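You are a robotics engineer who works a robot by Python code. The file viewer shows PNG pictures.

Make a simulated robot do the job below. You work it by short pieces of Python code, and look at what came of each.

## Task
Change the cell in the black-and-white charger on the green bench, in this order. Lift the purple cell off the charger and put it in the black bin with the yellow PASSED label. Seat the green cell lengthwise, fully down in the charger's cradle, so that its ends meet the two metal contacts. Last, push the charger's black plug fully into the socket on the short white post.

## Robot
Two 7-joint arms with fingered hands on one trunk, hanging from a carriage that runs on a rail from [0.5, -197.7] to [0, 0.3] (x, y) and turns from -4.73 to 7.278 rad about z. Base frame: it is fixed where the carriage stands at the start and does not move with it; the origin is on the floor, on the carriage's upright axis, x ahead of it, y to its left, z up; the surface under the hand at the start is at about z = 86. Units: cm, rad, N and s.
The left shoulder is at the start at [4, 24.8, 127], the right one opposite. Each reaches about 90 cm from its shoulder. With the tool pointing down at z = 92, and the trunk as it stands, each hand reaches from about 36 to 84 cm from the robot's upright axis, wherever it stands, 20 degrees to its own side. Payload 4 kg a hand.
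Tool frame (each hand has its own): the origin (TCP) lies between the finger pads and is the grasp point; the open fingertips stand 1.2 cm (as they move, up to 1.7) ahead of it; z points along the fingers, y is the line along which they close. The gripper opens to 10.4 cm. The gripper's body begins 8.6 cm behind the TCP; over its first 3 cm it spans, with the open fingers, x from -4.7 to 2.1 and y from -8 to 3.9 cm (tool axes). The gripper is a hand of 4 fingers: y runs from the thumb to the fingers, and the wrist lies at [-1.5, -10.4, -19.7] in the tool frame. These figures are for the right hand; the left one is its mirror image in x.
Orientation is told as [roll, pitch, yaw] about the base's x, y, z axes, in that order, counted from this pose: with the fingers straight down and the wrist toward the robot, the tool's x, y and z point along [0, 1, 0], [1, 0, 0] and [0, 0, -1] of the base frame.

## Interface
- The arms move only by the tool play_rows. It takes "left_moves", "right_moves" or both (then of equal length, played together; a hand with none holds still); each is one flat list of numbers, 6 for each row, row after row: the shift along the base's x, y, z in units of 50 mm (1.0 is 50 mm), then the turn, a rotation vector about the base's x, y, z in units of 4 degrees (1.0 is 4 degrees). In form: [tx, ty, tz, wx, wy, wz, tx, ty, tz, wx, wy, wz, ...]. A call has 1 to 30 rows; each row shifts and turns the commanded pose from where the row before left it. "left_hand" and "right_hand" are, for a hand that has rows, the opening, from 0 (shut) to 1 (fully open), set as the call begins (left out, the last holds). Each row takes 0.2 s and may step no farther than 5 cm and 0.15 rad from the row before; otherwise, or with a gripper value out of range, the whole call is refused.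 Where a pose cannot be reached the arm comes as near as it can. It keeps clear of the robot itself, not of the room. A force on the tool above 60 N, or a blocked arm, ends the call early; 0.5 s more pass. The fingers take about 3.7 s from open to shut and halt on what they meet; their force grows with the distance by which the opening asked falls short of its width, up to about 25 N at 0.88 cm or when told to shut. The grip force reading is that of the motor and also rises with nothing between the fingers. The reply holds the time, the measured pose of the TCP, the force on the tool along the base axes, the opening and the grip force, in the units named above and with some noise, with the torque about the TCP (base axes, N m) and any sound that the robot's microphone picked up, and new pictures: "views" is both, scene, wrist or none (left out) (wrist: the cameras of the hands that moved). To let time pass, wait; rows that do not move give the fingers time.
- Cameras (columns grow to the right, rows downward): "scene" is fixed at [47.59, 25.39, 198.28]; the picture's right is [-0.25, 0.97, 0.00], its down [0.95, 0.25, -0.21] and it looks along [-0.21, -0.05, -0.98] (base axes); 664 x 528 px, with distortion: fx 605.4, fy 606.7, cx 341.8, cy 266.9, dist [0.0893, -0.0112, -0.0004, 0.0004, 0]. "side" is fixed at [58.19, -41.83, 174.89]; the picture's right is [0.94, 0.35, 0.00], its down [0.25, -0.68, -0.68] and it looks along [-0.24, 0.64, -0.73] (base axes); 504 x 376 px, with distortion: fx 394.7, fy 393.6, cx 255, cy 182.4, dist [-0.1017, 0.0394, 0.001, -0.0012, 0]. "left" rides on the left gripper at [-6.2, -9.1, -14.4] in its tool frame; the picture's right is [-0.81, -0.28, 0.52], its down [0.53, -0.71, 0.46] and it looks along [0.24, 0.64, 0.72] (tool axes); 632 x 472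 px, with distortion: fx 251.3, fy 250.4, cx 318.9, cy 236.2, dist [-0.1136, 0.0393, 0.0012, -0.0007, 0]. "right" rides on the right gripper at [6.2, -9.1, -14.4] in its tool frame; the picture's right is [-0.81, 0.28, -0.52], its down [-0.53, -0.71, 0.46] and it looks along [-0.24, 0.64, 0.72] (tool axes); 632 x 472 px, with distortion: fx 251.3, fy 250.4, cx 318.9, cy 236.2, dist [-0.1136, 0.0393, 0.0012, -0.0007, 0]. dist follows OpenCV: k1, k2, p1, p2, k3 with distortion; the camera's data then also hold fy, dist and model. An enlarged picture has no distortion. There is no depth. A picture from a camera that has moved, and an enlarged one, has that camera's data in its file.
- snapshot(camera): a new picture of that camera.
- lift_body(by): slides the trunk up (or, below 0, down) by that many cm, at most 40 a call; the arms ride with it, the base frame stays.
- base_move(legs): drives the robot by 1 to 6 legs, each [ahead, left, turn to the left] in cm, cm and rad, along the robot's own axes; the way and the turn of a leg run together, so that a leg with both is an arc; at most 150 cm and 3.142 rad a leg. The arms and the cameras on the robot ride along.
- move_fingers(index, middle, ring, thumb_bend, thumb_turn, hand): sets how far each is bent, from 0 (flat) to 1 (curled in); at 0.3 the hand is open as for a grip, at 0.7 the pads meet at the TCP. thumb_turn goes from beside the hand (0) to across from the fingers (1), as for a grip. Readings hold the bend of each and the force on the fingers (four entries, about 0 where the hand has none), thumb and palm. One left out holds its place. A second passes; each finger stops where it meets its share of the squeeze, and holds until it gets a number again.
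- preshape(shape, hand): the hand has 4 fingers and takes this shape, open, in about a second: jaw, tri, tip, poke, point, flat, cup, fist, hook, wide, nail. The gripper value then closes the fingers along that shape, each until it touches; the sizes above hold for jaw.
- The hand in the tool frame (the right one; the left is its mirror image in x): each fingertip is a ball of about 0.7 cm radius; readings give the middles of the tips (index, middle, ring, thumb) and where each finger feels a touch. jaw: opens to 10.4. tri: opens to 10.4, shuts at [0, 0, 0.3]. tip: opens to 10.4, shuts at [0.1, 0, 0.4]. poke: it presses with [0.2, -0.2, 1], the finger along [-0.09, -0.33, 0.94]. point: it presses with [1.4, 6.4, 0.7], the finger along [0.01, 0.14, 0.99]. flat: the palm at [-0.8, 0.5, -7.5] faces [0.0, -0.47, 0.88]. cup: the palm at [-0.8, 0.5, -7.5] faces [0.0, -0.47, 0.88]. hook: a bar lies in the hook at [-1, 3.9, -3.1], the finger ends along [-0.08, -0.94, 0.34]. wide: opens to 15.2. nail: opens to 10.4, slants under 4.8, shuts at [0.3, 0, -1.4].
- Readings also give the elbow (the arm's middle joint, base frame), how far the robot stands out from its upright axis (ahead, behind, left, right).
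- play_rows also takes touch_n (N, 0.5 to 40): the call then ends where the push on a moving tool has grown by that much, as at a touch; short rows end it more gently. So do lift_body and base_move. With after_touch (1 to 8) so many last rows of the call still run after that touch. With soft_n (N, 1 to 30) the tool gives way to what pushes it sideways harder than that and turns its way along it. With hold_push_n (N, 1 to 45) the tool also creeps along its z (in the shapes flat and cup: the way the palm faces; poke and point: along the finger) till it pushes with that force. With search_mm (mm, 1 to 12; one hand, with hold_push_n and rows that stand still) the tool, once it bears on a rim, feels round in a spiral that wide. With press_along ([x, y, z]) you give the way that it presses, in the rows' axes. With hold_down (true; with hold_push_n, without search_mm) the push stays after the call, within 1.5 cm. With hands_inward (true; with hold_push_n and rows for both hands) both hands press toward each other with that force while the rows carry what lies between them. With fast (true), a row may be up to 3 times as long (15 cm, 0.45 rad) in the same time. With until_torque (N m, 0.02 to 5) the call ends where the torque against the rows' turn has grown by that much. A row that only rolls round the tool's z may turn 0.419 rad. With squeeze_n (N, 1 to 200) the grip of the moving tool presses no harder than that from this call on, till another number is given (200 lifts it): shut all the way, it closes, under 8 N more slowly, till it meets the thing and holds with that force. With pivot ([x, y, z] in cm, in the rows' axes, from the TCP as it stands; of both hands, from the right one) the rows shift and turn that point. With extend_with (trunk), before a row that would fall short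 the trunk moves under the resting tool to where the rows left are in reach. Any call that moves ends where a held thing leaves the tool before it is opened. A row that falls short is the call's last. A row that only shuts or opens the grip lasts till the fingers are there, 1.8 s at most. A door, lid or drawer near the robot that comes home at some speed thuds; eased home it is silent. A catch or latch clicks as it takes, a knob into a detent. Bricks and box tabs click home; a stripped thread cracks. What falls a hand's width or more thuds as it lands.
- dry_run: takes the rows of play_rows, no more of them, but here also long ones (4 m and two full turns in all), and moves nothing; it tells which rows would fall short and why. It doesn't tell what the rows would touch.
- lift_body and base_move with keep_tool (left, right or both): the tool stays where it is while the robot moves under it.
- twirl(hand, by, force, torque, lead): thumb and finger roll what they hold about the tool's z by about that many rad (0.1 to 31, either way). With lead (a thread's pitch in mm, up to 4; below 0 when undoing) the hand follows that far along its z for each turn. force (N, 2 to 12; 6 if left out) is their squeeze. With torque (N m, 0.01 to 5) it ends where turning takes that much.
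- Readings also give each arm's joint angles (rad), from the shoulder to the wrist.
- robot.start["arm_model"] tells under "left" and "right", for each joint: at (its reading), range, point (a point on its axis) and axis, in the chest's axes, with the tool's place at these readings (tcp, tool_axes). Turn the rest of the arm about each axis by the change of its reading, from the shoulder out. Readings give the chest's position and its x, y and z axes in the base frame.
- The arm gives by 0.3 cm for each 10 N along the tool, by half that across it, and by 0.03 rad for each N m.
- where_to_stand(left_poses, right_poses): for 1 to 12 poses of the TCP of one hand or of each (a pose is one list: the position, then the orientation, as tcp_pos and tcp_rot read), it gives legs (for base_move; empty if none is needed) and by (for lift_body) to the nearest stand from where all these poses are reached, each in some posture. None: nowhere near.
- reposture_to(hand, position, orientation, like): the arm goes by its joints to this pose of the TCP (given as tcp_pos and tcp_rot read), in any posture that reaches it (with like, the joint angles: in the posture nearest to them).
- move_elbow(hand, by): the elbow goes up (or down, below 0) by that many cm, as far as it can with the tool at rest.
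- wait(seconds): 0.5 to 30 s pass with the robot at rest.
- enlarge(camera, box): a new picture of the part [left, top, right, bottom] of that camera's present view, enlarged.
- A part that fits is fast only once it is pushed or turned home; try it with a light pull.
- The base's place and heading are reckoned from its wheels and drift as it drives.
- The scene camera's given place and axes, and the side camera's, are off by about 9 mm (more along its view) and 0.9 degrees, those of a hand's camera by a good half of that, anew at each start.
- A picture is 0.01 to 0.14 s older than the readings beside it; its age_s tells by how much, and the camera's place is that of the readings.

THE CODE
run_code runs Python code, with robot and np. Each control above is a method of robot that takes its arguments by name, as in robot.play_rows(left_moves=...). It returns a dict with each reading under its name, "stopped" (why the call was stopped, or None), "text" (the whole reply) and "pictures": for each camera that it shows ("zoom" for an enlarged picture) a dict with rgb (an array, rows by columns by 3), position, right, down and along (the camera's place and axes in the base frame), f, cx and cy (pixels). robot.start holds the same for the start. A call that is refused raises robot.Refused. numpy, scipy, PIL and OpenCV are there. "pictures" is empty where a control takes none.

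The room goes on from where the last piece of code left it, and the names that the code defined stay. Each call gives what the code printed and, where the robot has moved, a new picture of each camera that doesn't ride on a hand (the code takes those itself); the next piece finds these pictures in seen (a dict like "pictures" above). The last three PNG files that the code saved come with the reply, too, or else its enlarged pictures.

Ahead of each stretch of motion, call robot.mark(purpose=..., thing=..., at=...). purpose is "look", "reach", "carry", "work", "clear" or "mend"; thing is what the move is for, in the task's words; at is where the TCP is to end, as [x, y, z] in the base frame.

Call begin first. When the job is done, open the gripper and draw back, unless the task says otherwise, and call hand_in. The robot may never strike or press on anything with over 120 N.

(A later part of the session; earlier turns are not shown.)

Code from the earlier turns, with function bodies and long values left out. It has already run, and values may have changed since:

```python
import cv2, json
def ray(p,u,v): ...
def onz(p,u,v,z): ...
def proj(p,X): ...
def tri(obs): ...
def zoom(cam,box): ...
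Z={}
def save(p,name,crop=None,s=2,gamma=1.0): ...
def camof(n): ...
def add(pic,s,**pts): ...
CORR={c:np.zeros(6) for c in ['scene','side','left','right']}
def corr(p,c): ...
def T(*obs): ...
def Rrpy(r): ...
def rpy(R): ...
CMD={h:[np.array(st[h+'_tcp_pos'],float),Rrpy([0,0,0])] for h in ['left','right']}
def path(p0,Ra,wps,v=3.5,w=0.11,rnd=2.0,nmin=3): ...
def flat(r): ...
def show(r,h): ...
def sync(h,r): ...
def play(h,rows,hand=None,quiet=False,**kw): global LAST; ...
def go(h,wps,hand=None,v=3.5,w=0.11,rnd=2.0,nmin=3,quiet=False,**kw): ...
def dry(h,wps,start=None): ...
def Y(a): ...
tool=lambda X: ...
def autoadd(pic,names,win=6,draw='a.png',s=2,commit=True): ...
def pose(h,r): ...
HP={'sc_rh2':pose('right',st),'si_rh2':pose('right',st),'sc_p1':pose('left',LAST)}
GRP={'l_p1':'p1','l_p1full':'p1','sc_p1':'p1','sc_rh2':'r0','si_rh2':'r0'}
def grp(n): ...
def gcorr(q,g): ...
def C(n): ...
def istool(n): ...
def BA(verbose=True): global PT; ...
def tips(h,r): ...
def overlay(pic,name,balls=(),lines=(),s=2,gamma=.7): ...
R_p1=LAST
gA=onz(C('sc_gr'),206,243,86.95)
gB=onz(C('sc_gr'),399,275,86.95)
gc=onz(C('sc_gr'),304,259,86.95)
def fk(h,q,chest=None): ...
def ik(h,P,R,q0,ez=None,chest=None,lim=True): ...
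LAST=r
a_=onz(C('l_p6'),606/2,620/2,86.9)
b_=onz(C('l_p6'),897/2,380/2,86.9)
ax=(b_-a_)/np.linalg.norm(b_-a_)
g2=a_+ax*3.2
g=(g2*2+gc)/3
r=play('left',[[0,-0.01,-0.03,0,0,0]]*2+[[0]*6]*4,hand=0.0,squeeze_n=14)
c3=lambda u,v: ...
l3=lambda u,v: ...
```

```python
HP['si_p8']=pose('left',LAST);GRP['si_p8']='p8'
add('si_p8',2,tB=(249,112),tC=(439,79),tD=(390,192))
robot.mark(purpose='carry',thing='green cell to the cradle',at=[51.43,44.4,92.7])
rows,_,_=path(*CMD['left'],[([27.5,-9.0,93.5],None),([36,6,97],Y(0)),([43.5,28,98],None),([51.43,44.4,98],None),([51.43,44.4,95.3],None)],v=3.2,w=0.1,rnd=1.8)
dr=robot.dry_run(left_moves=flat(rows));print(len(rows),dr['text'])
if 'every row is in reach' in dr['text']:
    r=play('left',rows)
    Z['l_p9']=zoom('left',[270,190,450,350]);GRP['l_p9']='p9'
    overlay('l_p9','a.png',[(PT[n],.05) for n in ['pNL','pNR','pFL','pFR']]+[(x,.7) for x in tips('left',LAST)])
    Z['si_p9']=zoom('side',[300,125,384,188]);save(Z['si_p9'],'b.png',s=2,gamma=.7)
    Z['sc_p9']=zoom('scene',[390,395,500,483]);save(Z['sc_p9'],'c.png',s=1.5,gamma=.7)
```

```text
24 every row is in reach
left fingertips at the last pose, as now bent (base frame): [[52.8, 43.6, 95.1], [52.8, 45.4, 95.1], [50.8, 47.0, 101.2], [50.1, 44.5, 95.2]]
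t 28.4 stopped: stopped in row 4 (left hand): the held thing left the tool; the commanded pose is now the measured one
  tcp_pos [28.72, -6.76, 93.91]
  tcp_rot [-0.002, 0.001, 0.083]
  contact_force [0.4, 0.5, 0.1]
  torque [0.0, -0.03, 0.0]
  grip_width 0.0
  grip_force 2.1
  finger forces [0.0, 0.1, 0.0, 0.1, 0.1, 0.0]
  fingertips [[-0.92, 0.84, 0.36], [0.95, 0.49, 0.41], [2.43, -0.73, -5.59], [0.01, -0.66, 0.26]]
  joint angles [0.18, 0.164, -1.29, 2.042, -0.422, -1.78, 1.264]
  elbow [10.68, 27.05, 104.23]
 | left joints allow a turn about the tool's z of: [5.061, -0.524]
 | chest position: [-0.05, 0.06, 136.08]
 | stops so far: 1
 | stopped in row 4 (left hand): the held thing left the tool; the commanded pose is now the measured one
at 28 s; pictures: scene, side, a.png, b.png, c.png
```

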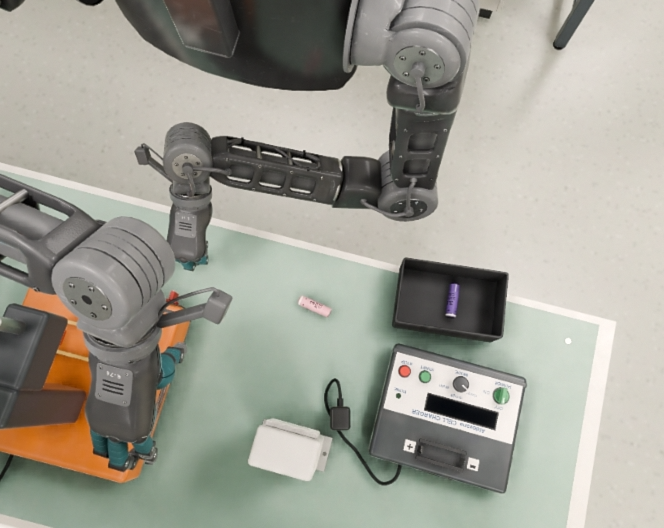

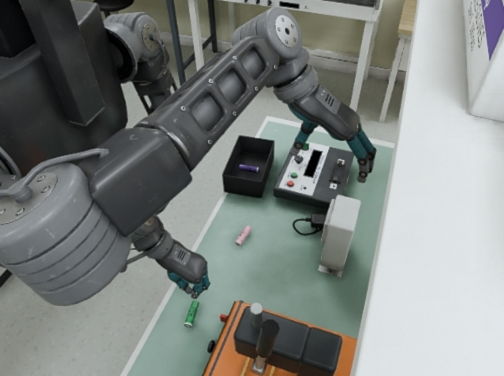

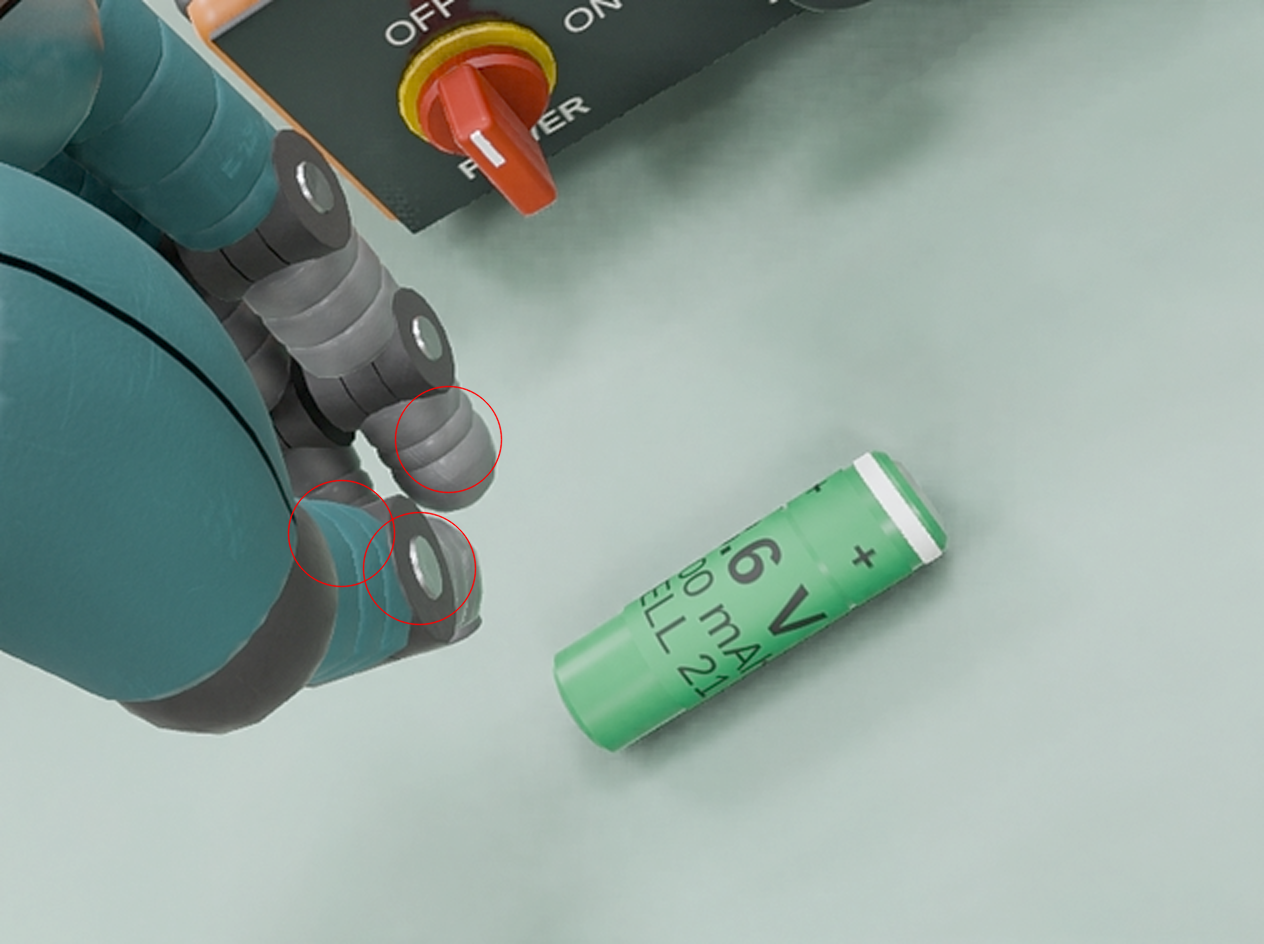

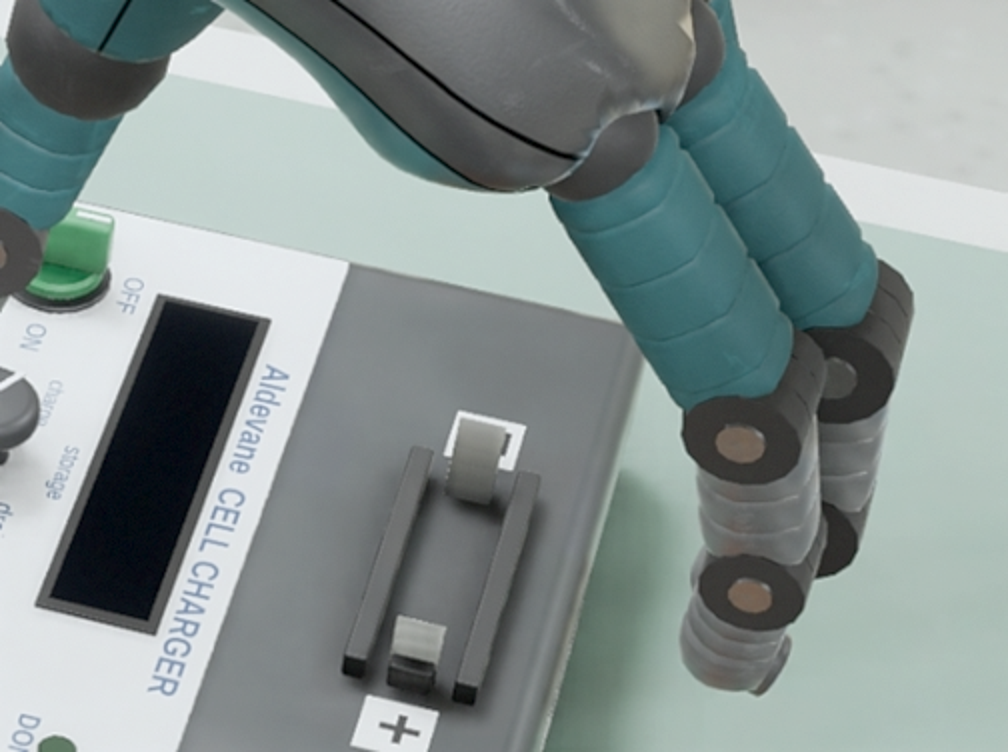

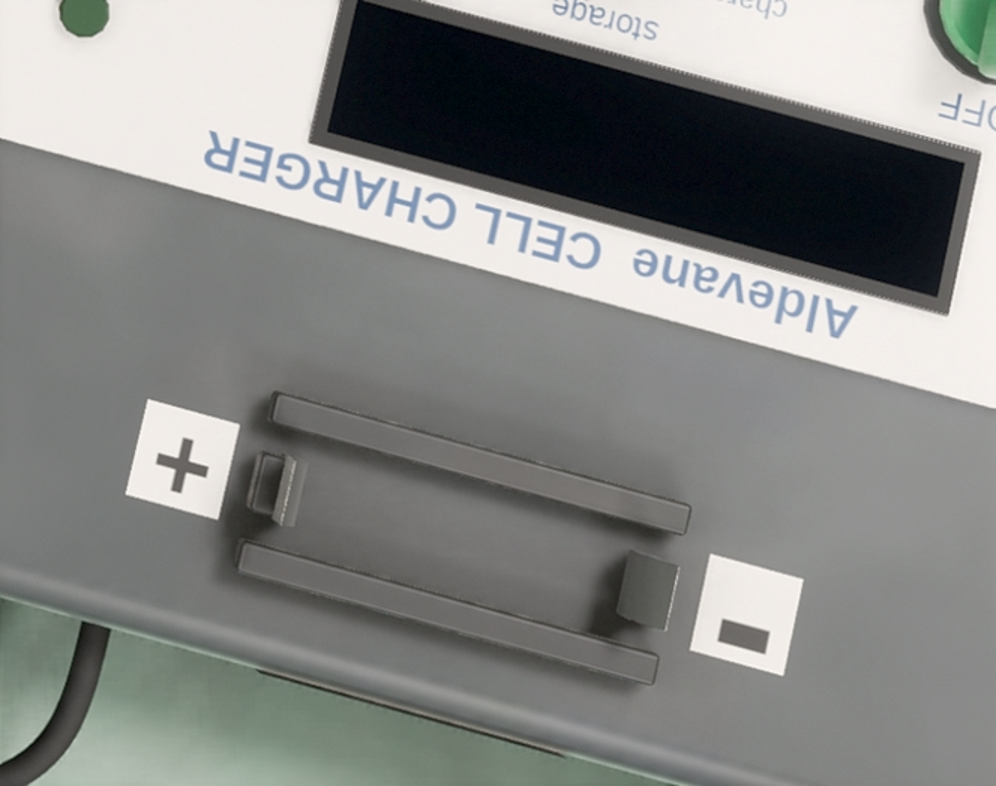

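```python
Z['si_g2']=zoom('side',[145,282,229,345]);save(Z['si_g2'],'b.png',s=2)
def greenmask(p):
    h=cv2.cvtColor(p['rgb'],cv2.COLOR_RGB2HSV).astype(int)
    return (h[...,0]>55)&(h[...,0]<80)&(h[...,1]>70)
a2=onz(C('l_p9'),588/2,708/2,86.9);b2=onz(C('l_p9'),908/2,500/2,86.9);print(a2,b2,(a2+b2)/2,np.linalg.norm(a2-b2),np.degrees(np.arctan2(-(a2-b2)[0],(a2-b2)[1])))
for n in ['si_gr','si_g2']:
    m=greenmask(Z[n]).astype(np.uint8);m=cv2.morphologyEx(m,cv2.MORPH_CLOSE,np.ones((15,15),np.uint8))
    cs,_=cv2.findContours(m,cv2.RETR_EXTERNAL,cv2.CHAIN_APPROX_NONE);c=max(cs,key=cv2.contourArea)
    W=np.array([onz(C(n),*uv,86.9)[:2] for uv in c[::2,0].astype(float)],np.float32)
    print(n,cv2.minAreaRect(W))
print('+cap p7,p8',T(('l_p8',628/2,415/2),('si_p8',418/2,638/2)),T(('l_p7',641/2,413/2),('si_gr',212,260),('sc_gr',203,243)))
Rp=Y(-89);print('purple in hand', Rp.T@(onz(corr(Z['l_p2'],CORR['left']),463/1.5,322/1.5,91.95)-[46.48,44.34,92.32]))
```

```text
[28.239 -6.057 86.9  ] [ 29.185 -11.988  86.9  ] [28.712 -9.022 86.9  ] 6.005375330699666 9.065449505636783
si_gr ((27.284334182739258, -9.210878372192383), (2.005612850189209, 6.84981107711792), 4.828861713409424)
si_g2 ((28.818851470947266, -8.657615661621094), (1.9846153259277344, 6.873222351074219), 8.44152545928955)
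+cap p7,p8 (array([ 27.491, -12.55 ,  86.985]), array([0.12, 0.12])) (array([ 27.562, -12.504,  86.876]), array([0.1 , 0.11, 0.03]))
purple in hand [-3.178 -0.287  0.37 ]
at 28 s; pictures: b.png
```

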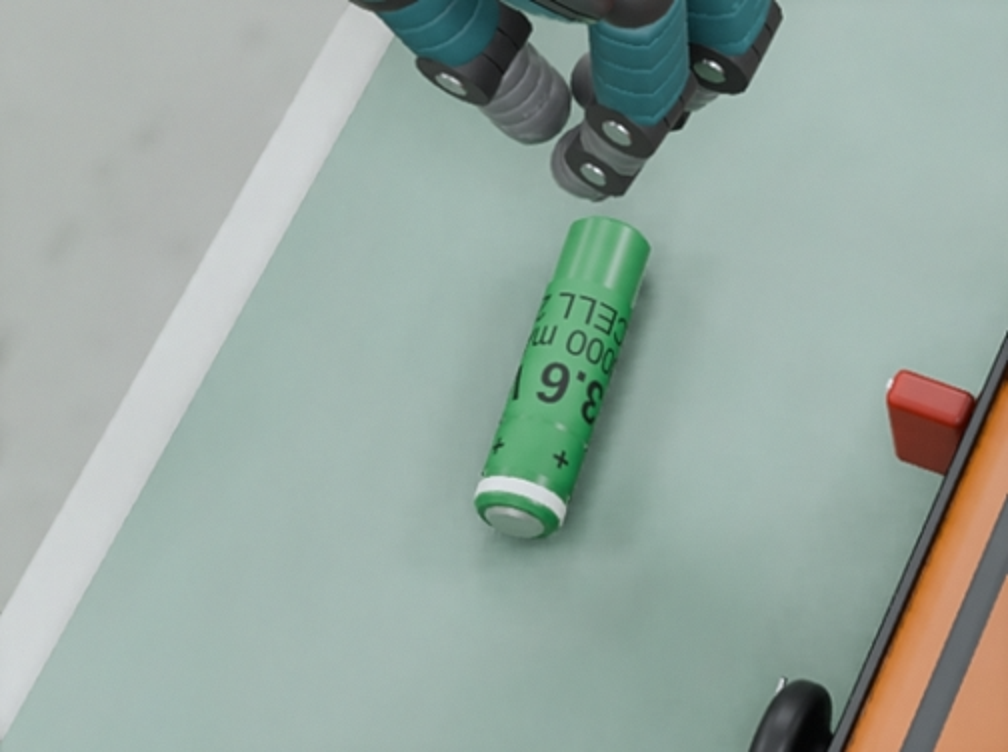

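```python
sw=T(('si_g2',891/2,385/2),('l_p9',487/2,148/2));print('switch',sw)
print('PIP outer',pose('left',R_p1)[2].T@(onz(C('sc_p1'),268/1.5,460/1.5,101.5)-pose('left',R_p1)[1]))
assert sw[0][0]>35
robot.mark(purpose='mend',thing='green cell',at=[28.73,-8.85,87.15])
r=go('left',[([28.73,-8.85,90.8],Y(8.7)),([28.73,-8.85,87.15],None)],hand=0.34,v=1.1,w=0.06,rnd=0.8)
```

```text
switch (array([36.286, -8.511, 90.979]), array([0.23, 0.23]))
PIP outer [ 0.682  5.827 -3.012]
t 30.6 stopped: None
  tcp_pos [28.81, -8.73, 87.24]
  tcp_rot [-0.001, 0.0, 0.146]
  contact_force [-0.4, 0.9, -0.8]
  torque [-0.02, 0.02, -0.02]
  grip_width 3.61
  grip_force 0.0
  finger forces [0.0, 0.0, 0.0, 0.1, 0.6, 0.0]
  fingertips [[-0.84, 2.36, 0.4], [0.81, 2.38, 0.44], [2.48, -0.68, -5.49], [0.06, -2.56, 0.36]]
  joint angles [0.138, 0.103, -1.304, 1.806, -0.482, -1.651, 1.393]
  elbow [9.11, 25.16, 103.65]
 | left_touch: [-, -, -, [-0.38, -3.0, 1.18]]
 | left joints allow a turn about the tool's z of: [4.887, -0.524]
 | chest position: [-0.04, 0.05, 136.08]
 | stops so far: 1
at 31 s; pictures: scene, side
```

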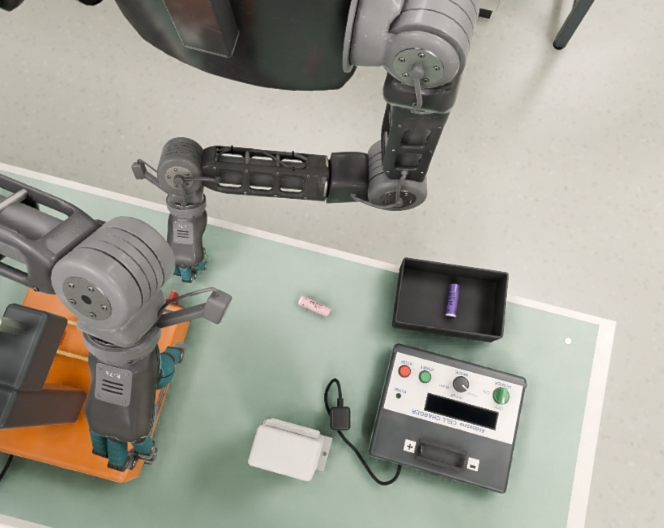

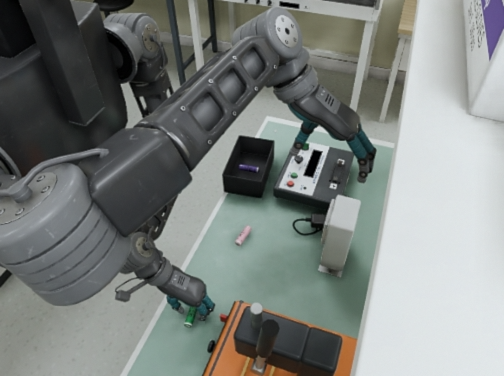

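```python
r=play('left',np.zeros((1,6)),hand=0.0,squeeze_n=10)
Z['l_q1']=zoom('left',[270,190,450,350]);GRP['l_q1']='q1';save(Z['l_q1'],'a.png',s=1.5)
robot.mark(purpose='carry',thing='green cell to the cradle',at=[51.43,44.4,92.7])
r=play('left',[[0,0,z,0,0,0] for z in (0.06,0.1,0.1,0.06)])
Z['l_q2']=zoom('left',[270,190,450,350]);GRP['l_q2']='q2';save(Z['l_q2'],'b.png',s=1.5)
Z['si_q2']=zoom('side',[145,272,229,335]);save(Z['si_q2'],'c.png',s=2)
```

```text
t 32.5 stopped: None
  tcp_pos [28.66, -8.77, 87.23]
  tcp_rot [-0.001, 0.002, 0.145]
  contact_force [-0.7, 0.1, 2.1]
  torque [0.02, 0.02, 0.01]
  grip_width 1.17
  grip_force 9.3
  finger forces [4.1, 5.4, 0.0, 0.1, 10.7, 0.0]
  fingertips [[-0.94, 1.31, 0.35], [0.87, 1.23, 0.42], [2.5, -0.75, -6.03], [-0.04, -1.62, 0.28]]
  joint angles [0.138, 0.103, -1.304, 1.808, -0.482, -1.653, 1.391]
  elbow [9.11, 25.16, 103.65]
 | left_mean force: [-0.13, 0.18, 0.95]
 | left_touch: [[-0.92, 0.8, 0.36], [0.83, 0.68, 0.51], -, [-0.01, -1.21, 0.39]]
 | left joints allow a turn about the tool's z of: [4.887, -0.524]
 | chest position: [-0.05, 0.04, 136.08]
 | stops so far: 1
t 33.8 stopped: None
  tcp_pos [28.63, -8.81, 88.83]
  tcp_rot [0.001, 0.0, 0.154]
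  contact_force [0.2, 0.3, -0.6]
  torque [-0.01, -0.01, 0.03]
  grip_width 1.17
  grip_force 9.7
  finger forces [4.1, 5.3, 0.1, 0.0, 9.4, 0.0]
  fingertips [[-0.94, 1.31, 0.35], [0.87, 1.23, 0.42], [2.49, -0.52, -6.46], [-0.04, -1.62, 0.28]]
  joint angles [0.152, 0.096, -1.309, 1.841, -0.475, -1.698, 1.384]
  elbow [10.07, 25.3, 104.21]
 | left_touch: [[-0.97, 0.82, 0.33], [0.78, 0.66, 0.33], -, [0.01, -1.07, 0.15]]
 | left joints allow a turn about the tool's z of: [4.887, -0.524]
 | chest position: [0.0, -0.1, 136.1]
 | stops so far: 1
at 34 s; pictures: scene, side, a.png, b.png, c.png
```

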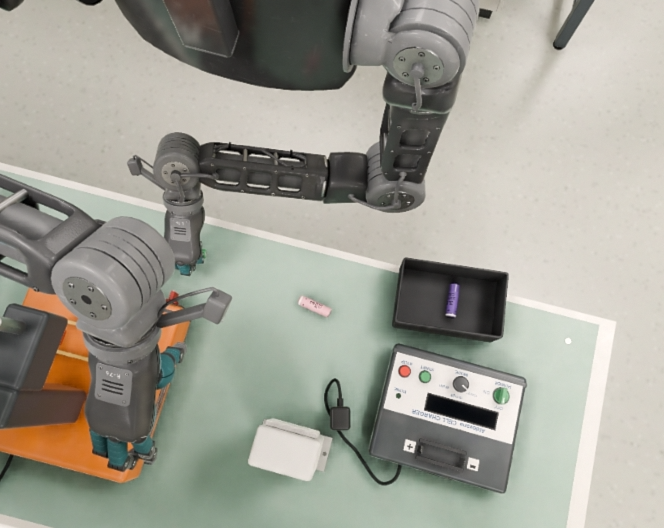

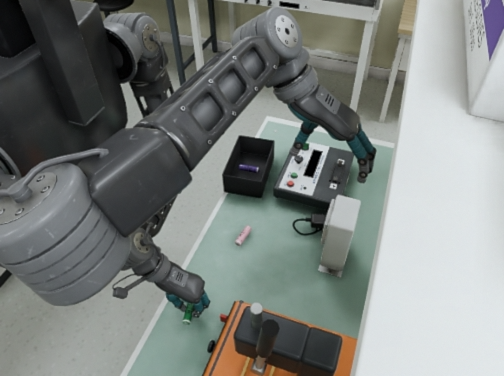

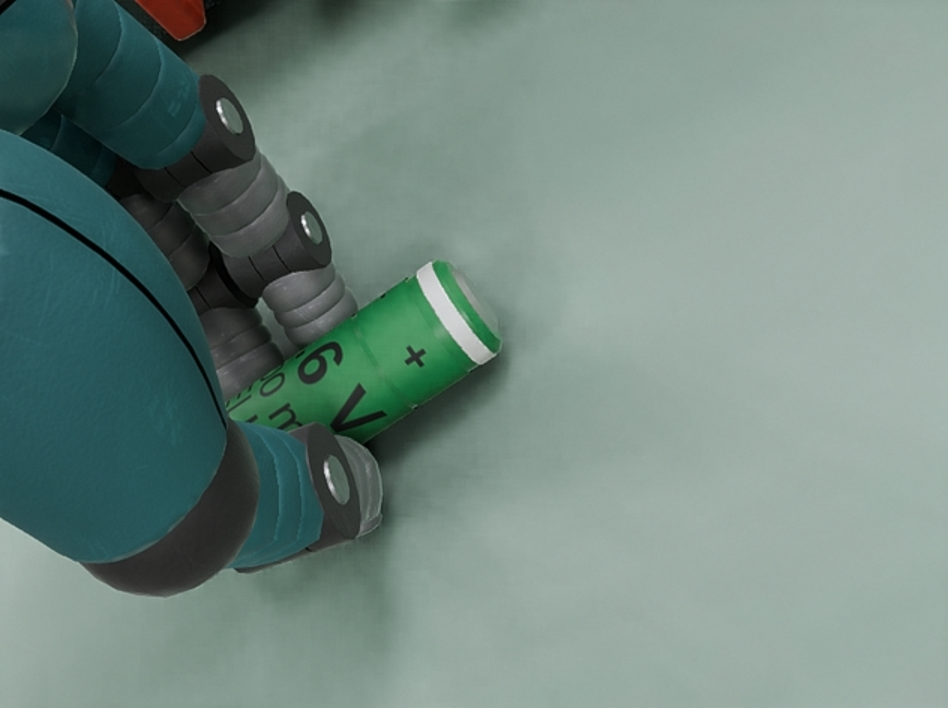

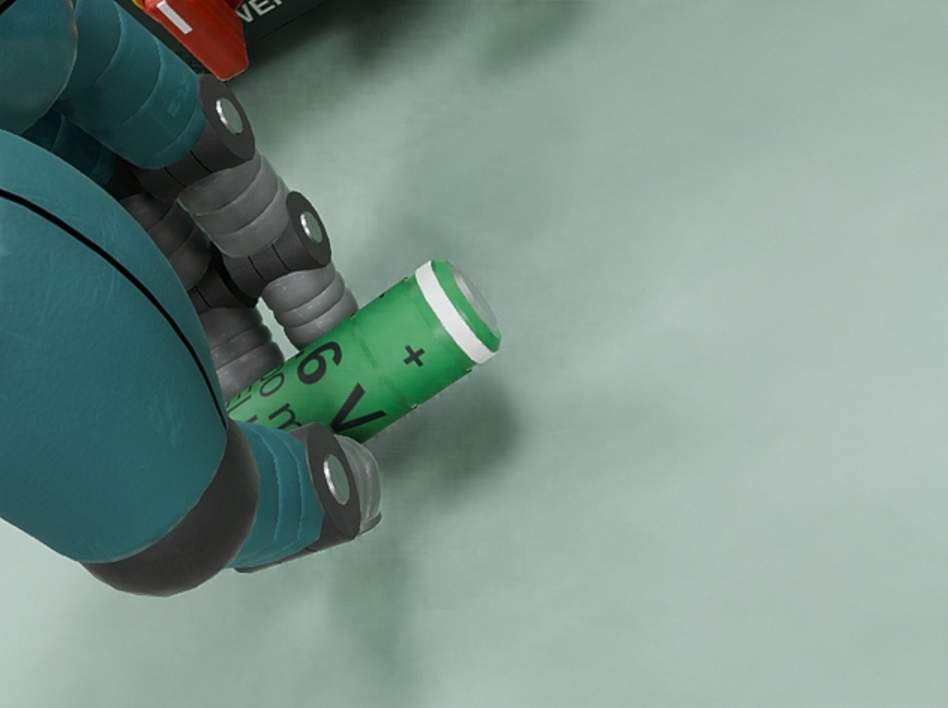

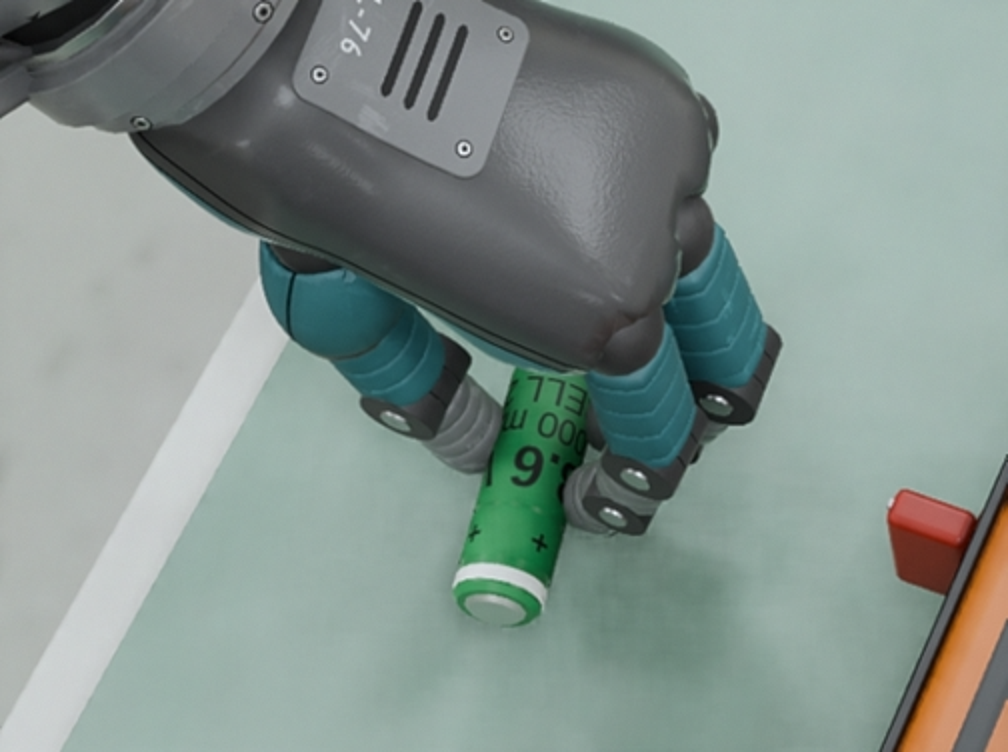

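```python
_,p,R=pose('left',LAST)
X,e=T(('l_q2',471/1.5,297/1.5),('si_q2',496/2,609/2));print('cap in tool',R.T@(X-p),e)
def axis_plane(pic,e1,e2):
    ns=[]
    for (A,B) in (e1,e2):
        n=np.cross(ray(C(pic),*A)[1],ray(C(pic),*B)[1]);ns.append(n/np.linalg.norm(n))
    n=ns[0]+ns[1];return n/np.linalg.norm(n)
n1=axis_plane('l_q2',((417/1.5,272/1.5),(226/1.5,402/1.5)),((480/1.5,364/1.5),(366/1.5,441/1.5)))
n2=axis_plane('si_q2',((455/2,575/2),(513/2,375/2)),((547/2,595/2),(587/2,440/2)))
ax=np.cross(n1,n2);ax/=np.linalg.norm(ax);print('axis in tool',R.T@ax)
rows,_,_=path(*CMD['left'],[([29,-7.5,92],None),([35,6,94],Y(2)),([43,26,97.5],Y(0)),([51.5,44.45,97.5],None),([51.5,44.45,95.0],None)],v=2.8,w=0.1,rnd=1.8)
dr=robot.dry_run(left_moves=flat(rows));print(len(rows),dr['text'])
if 'every row is in reach' in dr['text']:
    r=play('left',rows)
    Z['l_q3']=zoom('left',[270,190,450,350]);GRP['l_q3']='q3'
    overlay('l_q3','a.png',[(PT[n],.05) for n in ['pNL','pNR','pFL','pFR','dFR','dNR','wFR']])
    Z['si_q3']=zoom('side',[300,125,384,188]);save(Z['si_q3'],'b.png',s=2,gamma=.7)
    Z['sc_q3']=zoom('scene',[390,395,500,483]);save(Z['sc_q3'],'c.png',s=1.5,gamma=.7)
```

```text
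cap in tool [-3.294  0.087  0.237] [0.12 0.12]
axis in tool [ 0.998 -0.056  0.01 ]
25 every row is in reach
left fingertips at the last pose, as now bent (base frame): [[52.8, 43.6, 94.6], [52.7, 45.4, 94.6], [51.0, 47.0, 101.5], [49.9, 44.5, 94.7]]
t 39.2 stopped: None
  tcp_pos [51.44, 44.49, 94.95]
  tcp_rot [-0.007, 0.0, 0.0]
  contact_force [-0.7, 1.2, -0.6]
  torque [0.01, -0.01, 0.02]
  grip_width 1.28
  grip_force 10.2
  finger forces [4.0, 5.4, 0.0, 0.1, 9.4, 0.0]
  fingertips [[-0.94, 1.31, 0.35], [0.87, 1.23, 0.42], [2.51, -0.39, -6.5], [-0.04, -1.62, 0.28]]
  joint angles [0.209, 1.274, -0.588, 1.766, 0.862, -0.698, 0.564]
  elbow [8.85, 55.31, 125.8]
 | left_touch: [[-0.9, 0.82, 0.43], [0.82, 0.68, 0.46], -, [0.01, -1.07, 0.29]]
 | left joints allow a turn about the tool's z of: [2.967, -2.793]
 | chest position: [-0.01, -0.09, 136.07]
 | stops so far: 1
at 39 s; pictures: scene, side, a.png, b.png, c.png
```

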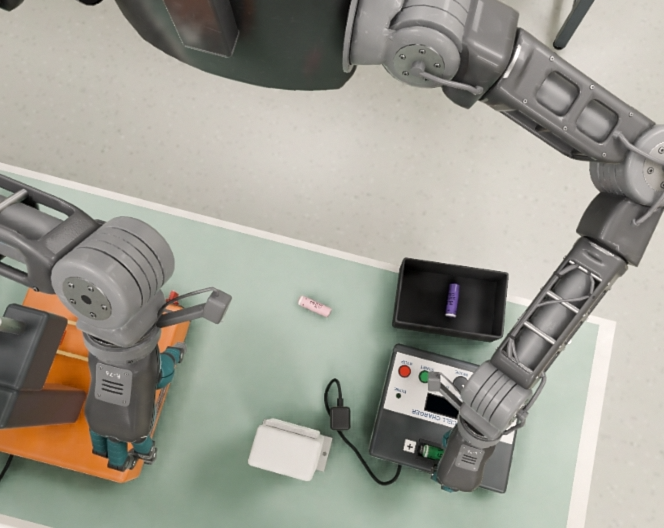

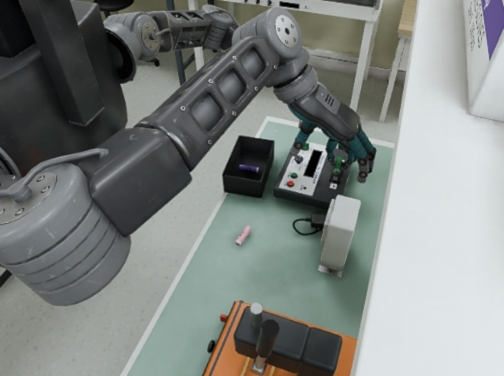

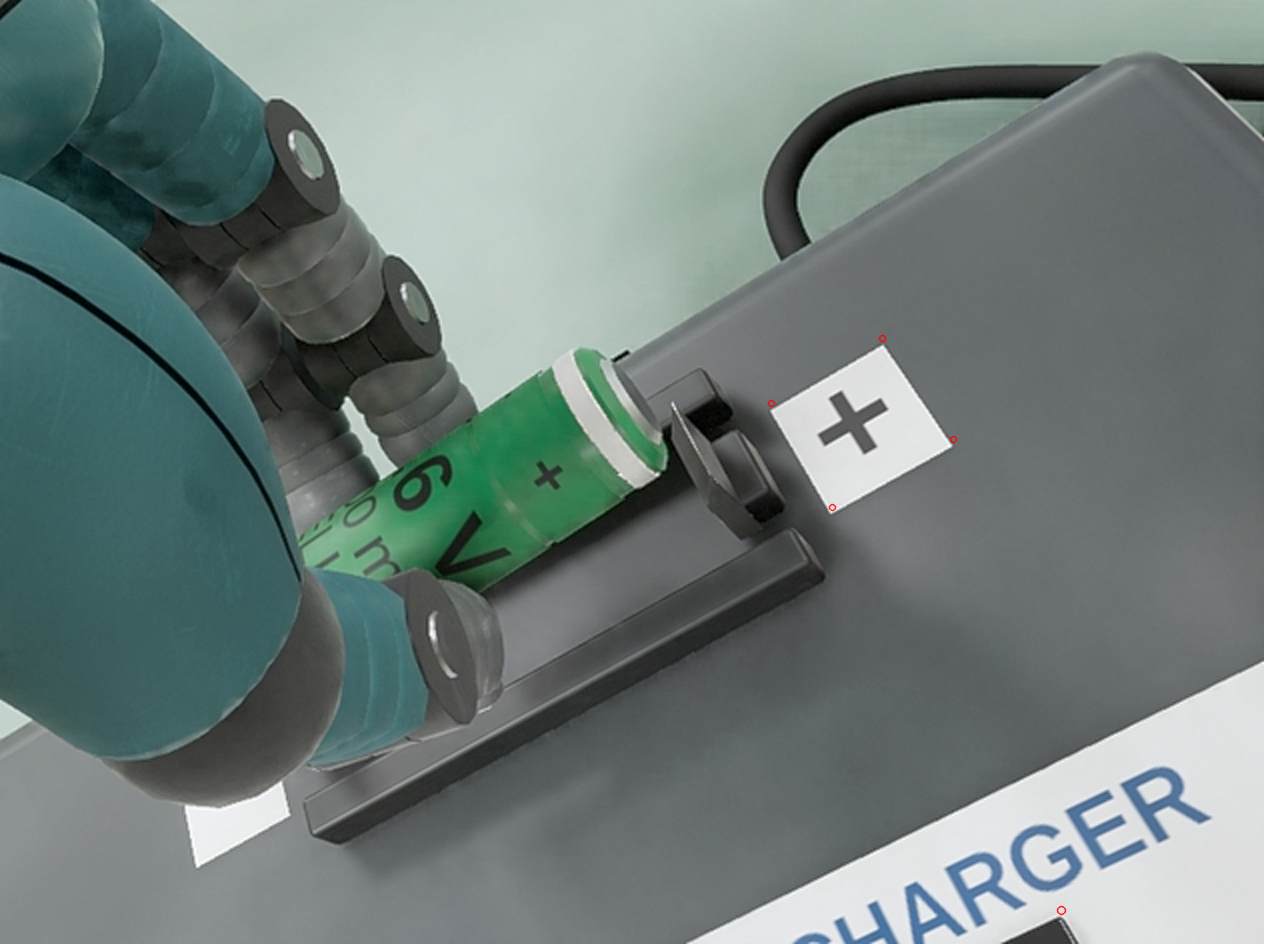

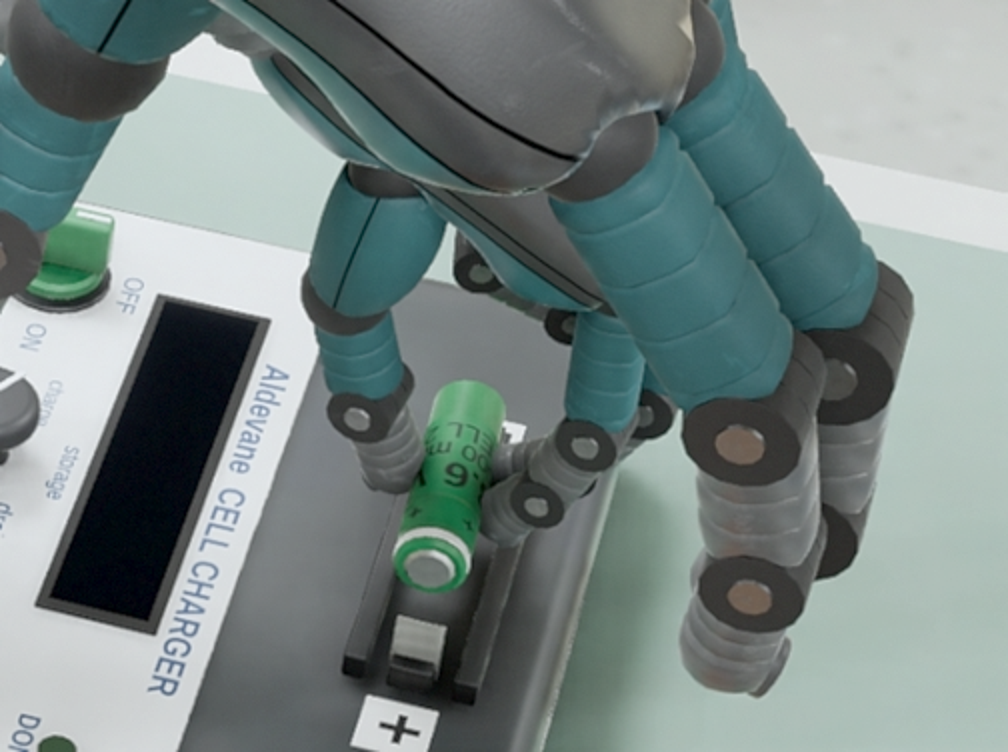

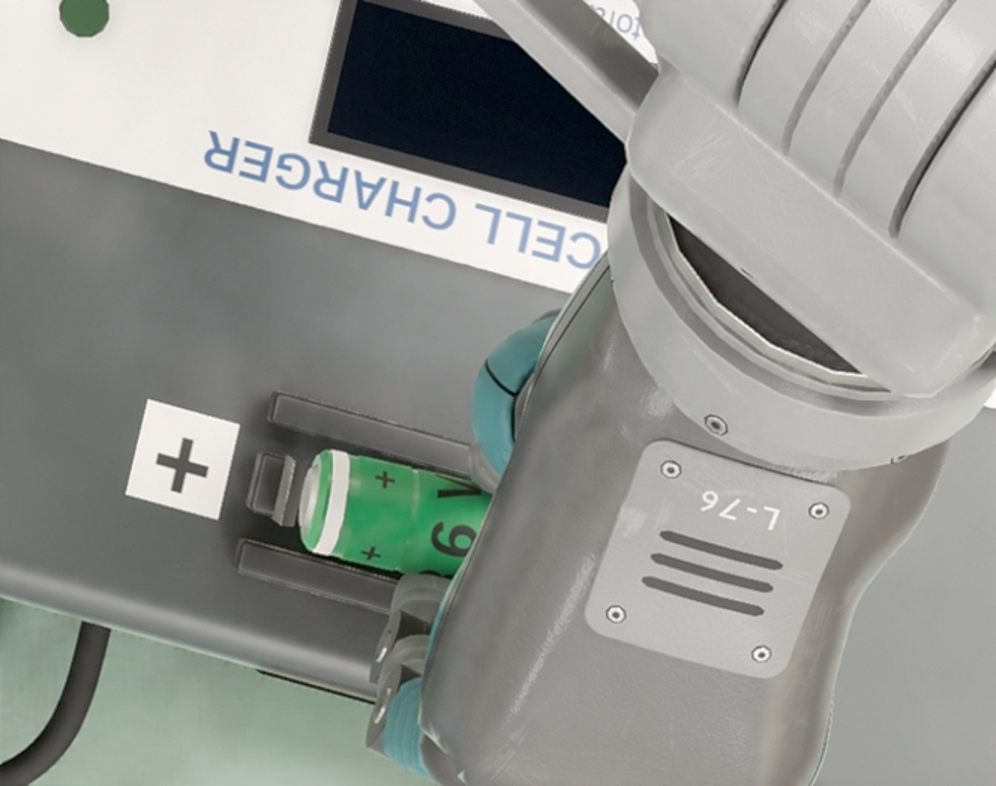

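```python
R_q3=LAST
add('l_q3',2,pFL=(771,410),pFR=(883,345),pNR=(954,446),pNL=(832,514),dFR=(1062,916),mNL=(196,869),mNR=(290,816))
HP['sc_q3']=pose('left',LAST);GRP['sc_q3']='q3'
add('sc_q3',1.5,tB=(671,469),tA=(819,511),tD=(616,614),tC=(762,654))
BA(['pNL','mNL','pFL','hL','hR','bNL'])
X,e=T(('l_q3',638/2,393/2),('si_q3',428/2,571/2),('sc_q3',308/1.5,496/1.5));print('cap',X,e)
n1=axis_plane('l_q3',((552/2,365/2),(300/2,535/2)),((637/2,488/2),(482/2,592/2)))
n2=axis_plane('si_q3',((394/2,545/2),(434/2,402/2)),((471/2,566/2),(505/2,420/2)))
n3=axis_plane('sc_q3',((352/1.5,453/1.5),(470/1.5,478/1.5)),((330/1.5,558/1.5),(405/1.5,574/1.5)))
ax=np.linalg.svd(np.array([n1,n2,n3]))[2][-1];ax*=np.sign(ax[1]);print(ax,np.degrees(np.arctan2(-ax[0],ax[1])),'centre',X+3.25*ax)
print('cradle',np.mean([onz(C('sc_cr'),*uv,PT['pNL'][2]+.65) for uv in [(184,262),(180,281),(461,337),(457,357),(164,360),(160,380),(439,437),(435,456)]],0))
print('+ knee far',T(('sc_cr',*c3(195,362)),('l_cr',*l3(693,160)),('l_p3',395/2,316/2)))
```

```text
scene [ 1.165 -0.053 -1.368] [ 0.294 -0.374 -0.291]
side [-0.128  0.191 -0.044] [ 0.528 -0.454  0.603]
left [-0.137  0.218  0.017] [ 0.464 -0.191  0.164]
right [-0.342  0.129 -0.593] [ 0.077 -0.321 -0.07 ]
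l0 [-0.007 -0.017  0.011] [-0.035 -0.029  0.083]
p1 [-0.03   0.008 -0.068] [ 0.124 -0.083  0.077]
p3 [0.021 0.021 0.043] [ 0.021 -0.077 -0.055]
p8 [-0.03   0.024  0.022] [ 0.  0. -0.]
q3 [-0.021 -0.023 -0.008] [-0.115 -0.178 -0.152]
r0 [ 0.082 -0.019 -0.008] [0.024 0.014 0.029]
bNL [53.941 25.955 86.01 ] [0.072 0.067 0.377]
hL [52.997 20.429 98.29 ] [0.081 0.071 0.306]
hR [53.017 18.514 98.275] [0.083 0.075 0.307]
mNL [50.564 50.981 90.866] [0.064 0.06  0.299]
pFL [52.364 39.978 90.896] [0.061 0.054 0.294]
pNL [50.561 39.984 90.868] [0.06  0.054 0.294]
rms 0.5092363313207839
cap [51.409 40.998 94.524] [0.03 0.02 0.04]
[-0.048  0.999 -0.018] 2.7674017002855567 centre [51.252 44.244 94.465]
cradle [51.478 44.473 91.518]
+ knee far (array([52.092, 41.232, 91.99 ]), array([0.02, 0.01, 0.01]))
at 39 s; pictures: none, as the robot has not moved
```

```python
robot.mark(purpose='carry',thing='green cell into the cradle',at=[51.67,44.7,92.9])
first=np.array([0.23/5,0.22/5,-0.5/5,0.9/4,0,-2.8/4])
rows=[first*.5,first*.5]+[[0,0,-0.05,0,0,0]]*8
r=play('left',rows,touch_n=4)
def look_cr(tag):
    Z['l_'+tag]=zoom('left',[270,190,450,350]);GRP['l_'+tag]=tag;save(Z['l_'+tag],'a.png',s=2,gamma=.7)
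    Z['si_'+tag]=zoom('side',[300,135,384,198]);save(Z['si_'+tag],'b.png',s=2,gamma=.7)
    Z['sc_'+tag]=zoom('scene',[390,405,500,493]);save(Z['sc_'+tag],'c.png',s=1.5,gamma=.7)
look_cr('q4')
```

```text
t 41.8 stopped: stopped in row 10 (left hand): the force on the tool changed by as much as was asked; the commanded pose now lies on the row's line, as far along as the tool got
  tcp_pos [51.6, 44.75, 92.91]
  tcp_rot [0.012, 0.001, -0.05]
  contact_force [0.0, -0.2, 0.2]
  torque [0.03, 0.0, -0.01]
  grip_width 1.36
  grip_force 10.0
  finger forces [3.8, 6.2, 0.1, 0.0, 9.8, 0.1]
  fingertips [[-0.8, 1.21, 0.28], [0.88, 1.04, 0.45], [2.51, -0.39, -6.5], [-0.04, -1.62, 0.28]]
  joint angles [0.222, 1.234, -0.614, 1.709, 0.873, -0.661, 0.468]
  elbow [9.15, 54.71, 124.46]
 | left_touch: [[-0.85, 0.64, 0.29], [0.93, 0.66, 0.43], -, [0.08, -1.09, 0.25]]
 | left joints allow a turn about the tool's z of: [2.967, -2.793]
 | chest position: [0.0, -0.09, 136.07]
 | stops so far: 1
 | stopped in row 10 (left hand): the force on the tool changed by as much as was asked; the commanded pose now lies on the row's line, as far along as the tool got
at 42 s; pictures: scene, side, a.png, b.png, c.png
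```

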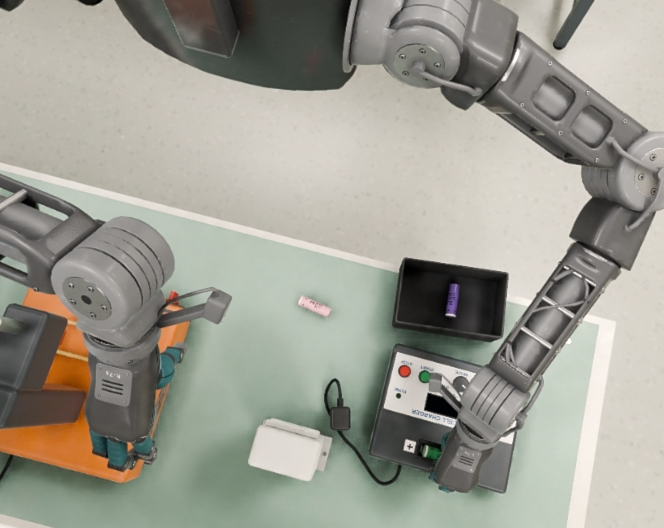

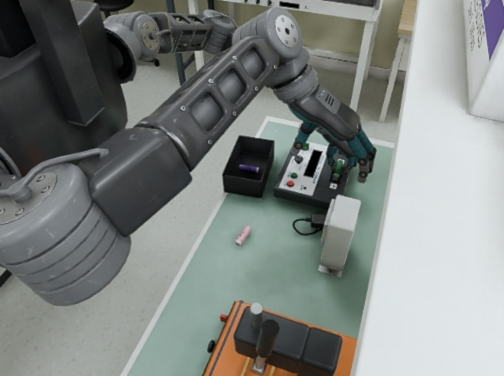

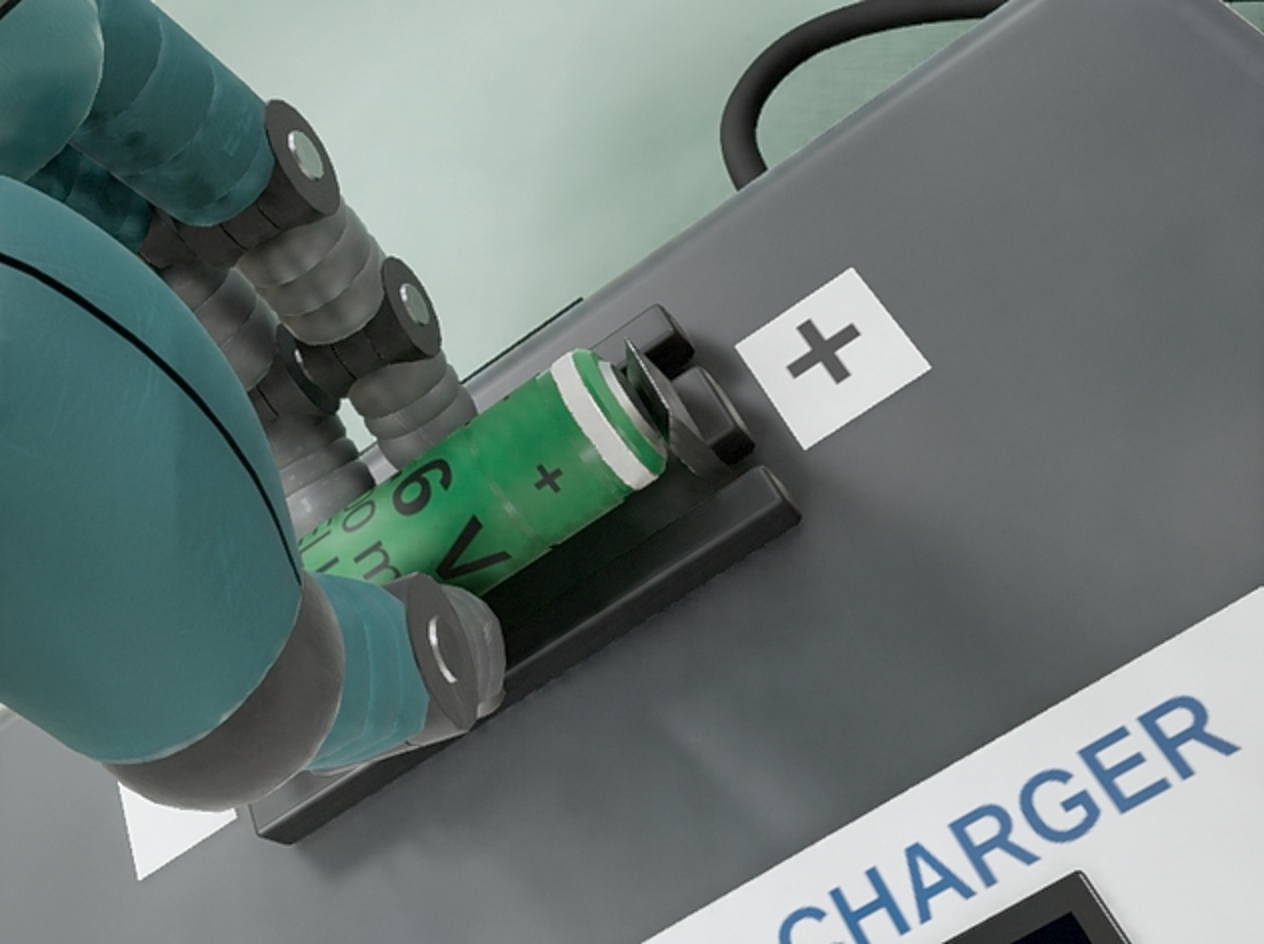

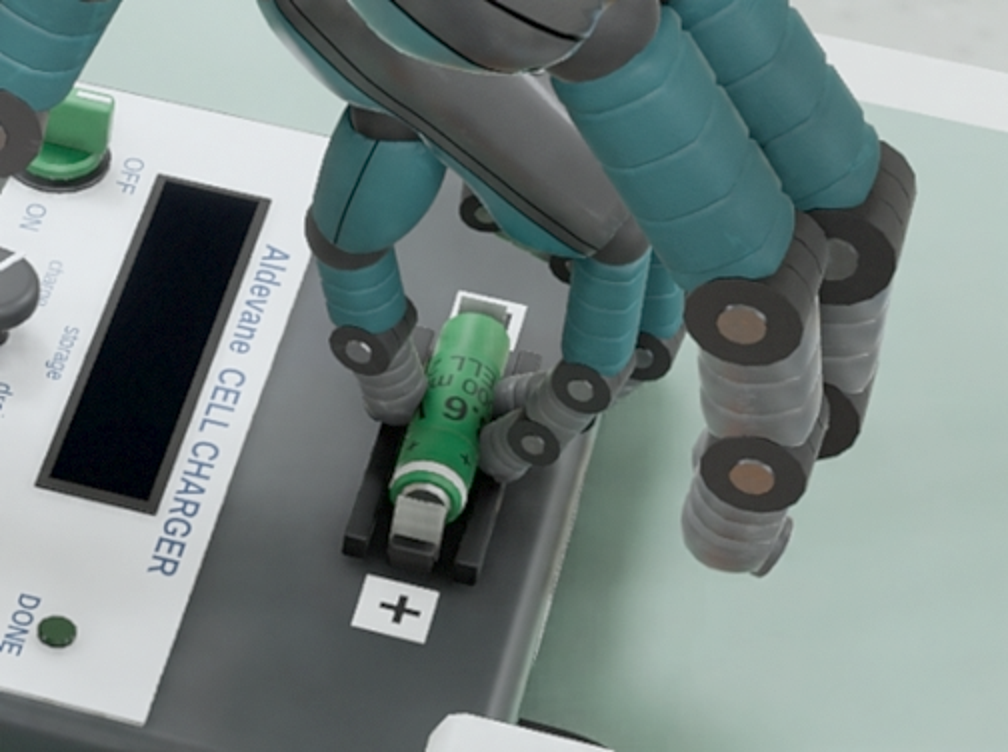

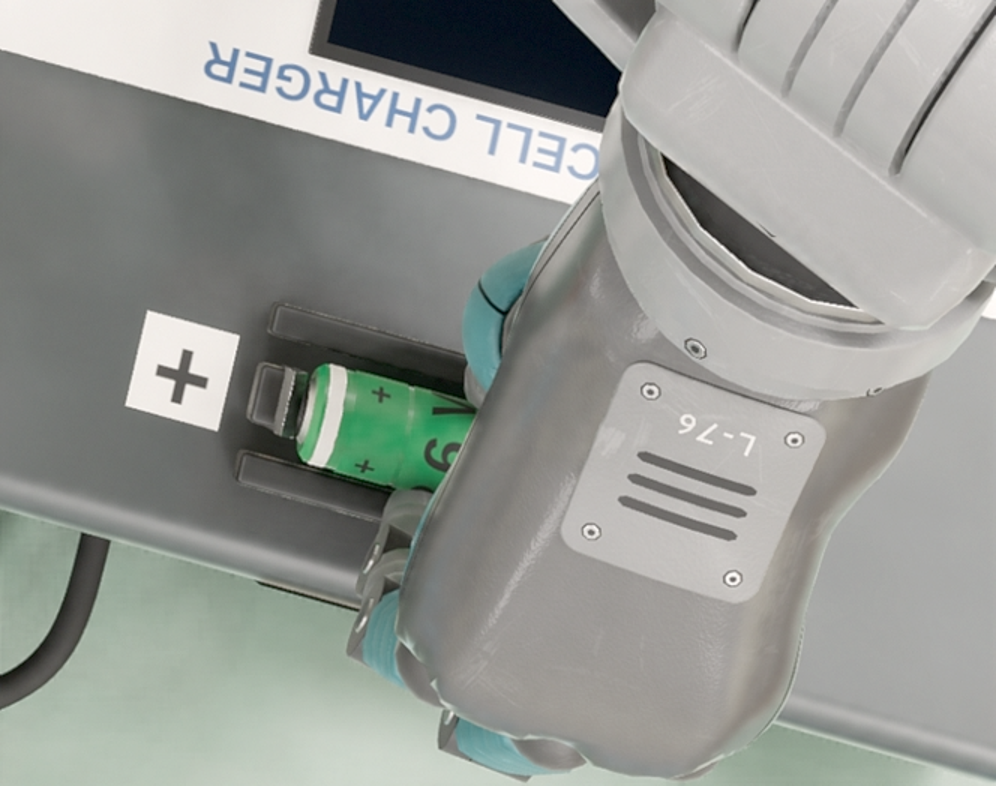

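```python
robot.mark(purpose='clear',thing='green cell in the cradle',at=[51.6,44.75,92.9])
r=play('left',np.zeros((1,6)),hand=0.25)
look_cr('q5')
```

```text
t 43.0 stopped: None
  tcp_pos [51.59, 44.76, 92.9]
  tcp_rot [0.012, 0.001, -0.05]
  contact_force [0.1, 0.0, 0.0]
  torque [-0.03, 0.01, -0.01]
  grip_width 2.71
  grip_force 0.0
  finger forces [0.1, 0.0, 0.0, 0.1, 0.0, 0.0]
  fingertips [[-0.75, 2.04, 0.42], [0.94, 2.05, 0.39], [2.46, -0.75, -5.62], [0.02, -2.14, 0.33]]
  joint angles [0.222, 1.234, -0.614, 1.709, 0.873, -0.66, 0.468]
  elbow [9.15, 54.71, 124.46]
 | left_mean force: [-0.06, -0.3, 0.18]
 | left joints allow a turn about the tool's z of: [2.967, -2.793]
 | chest position: [0.0, -0.09, 136.07]
 | stops so far: 1
at 43 s; pictures: scene, side, a.png, b.png, c.png
```

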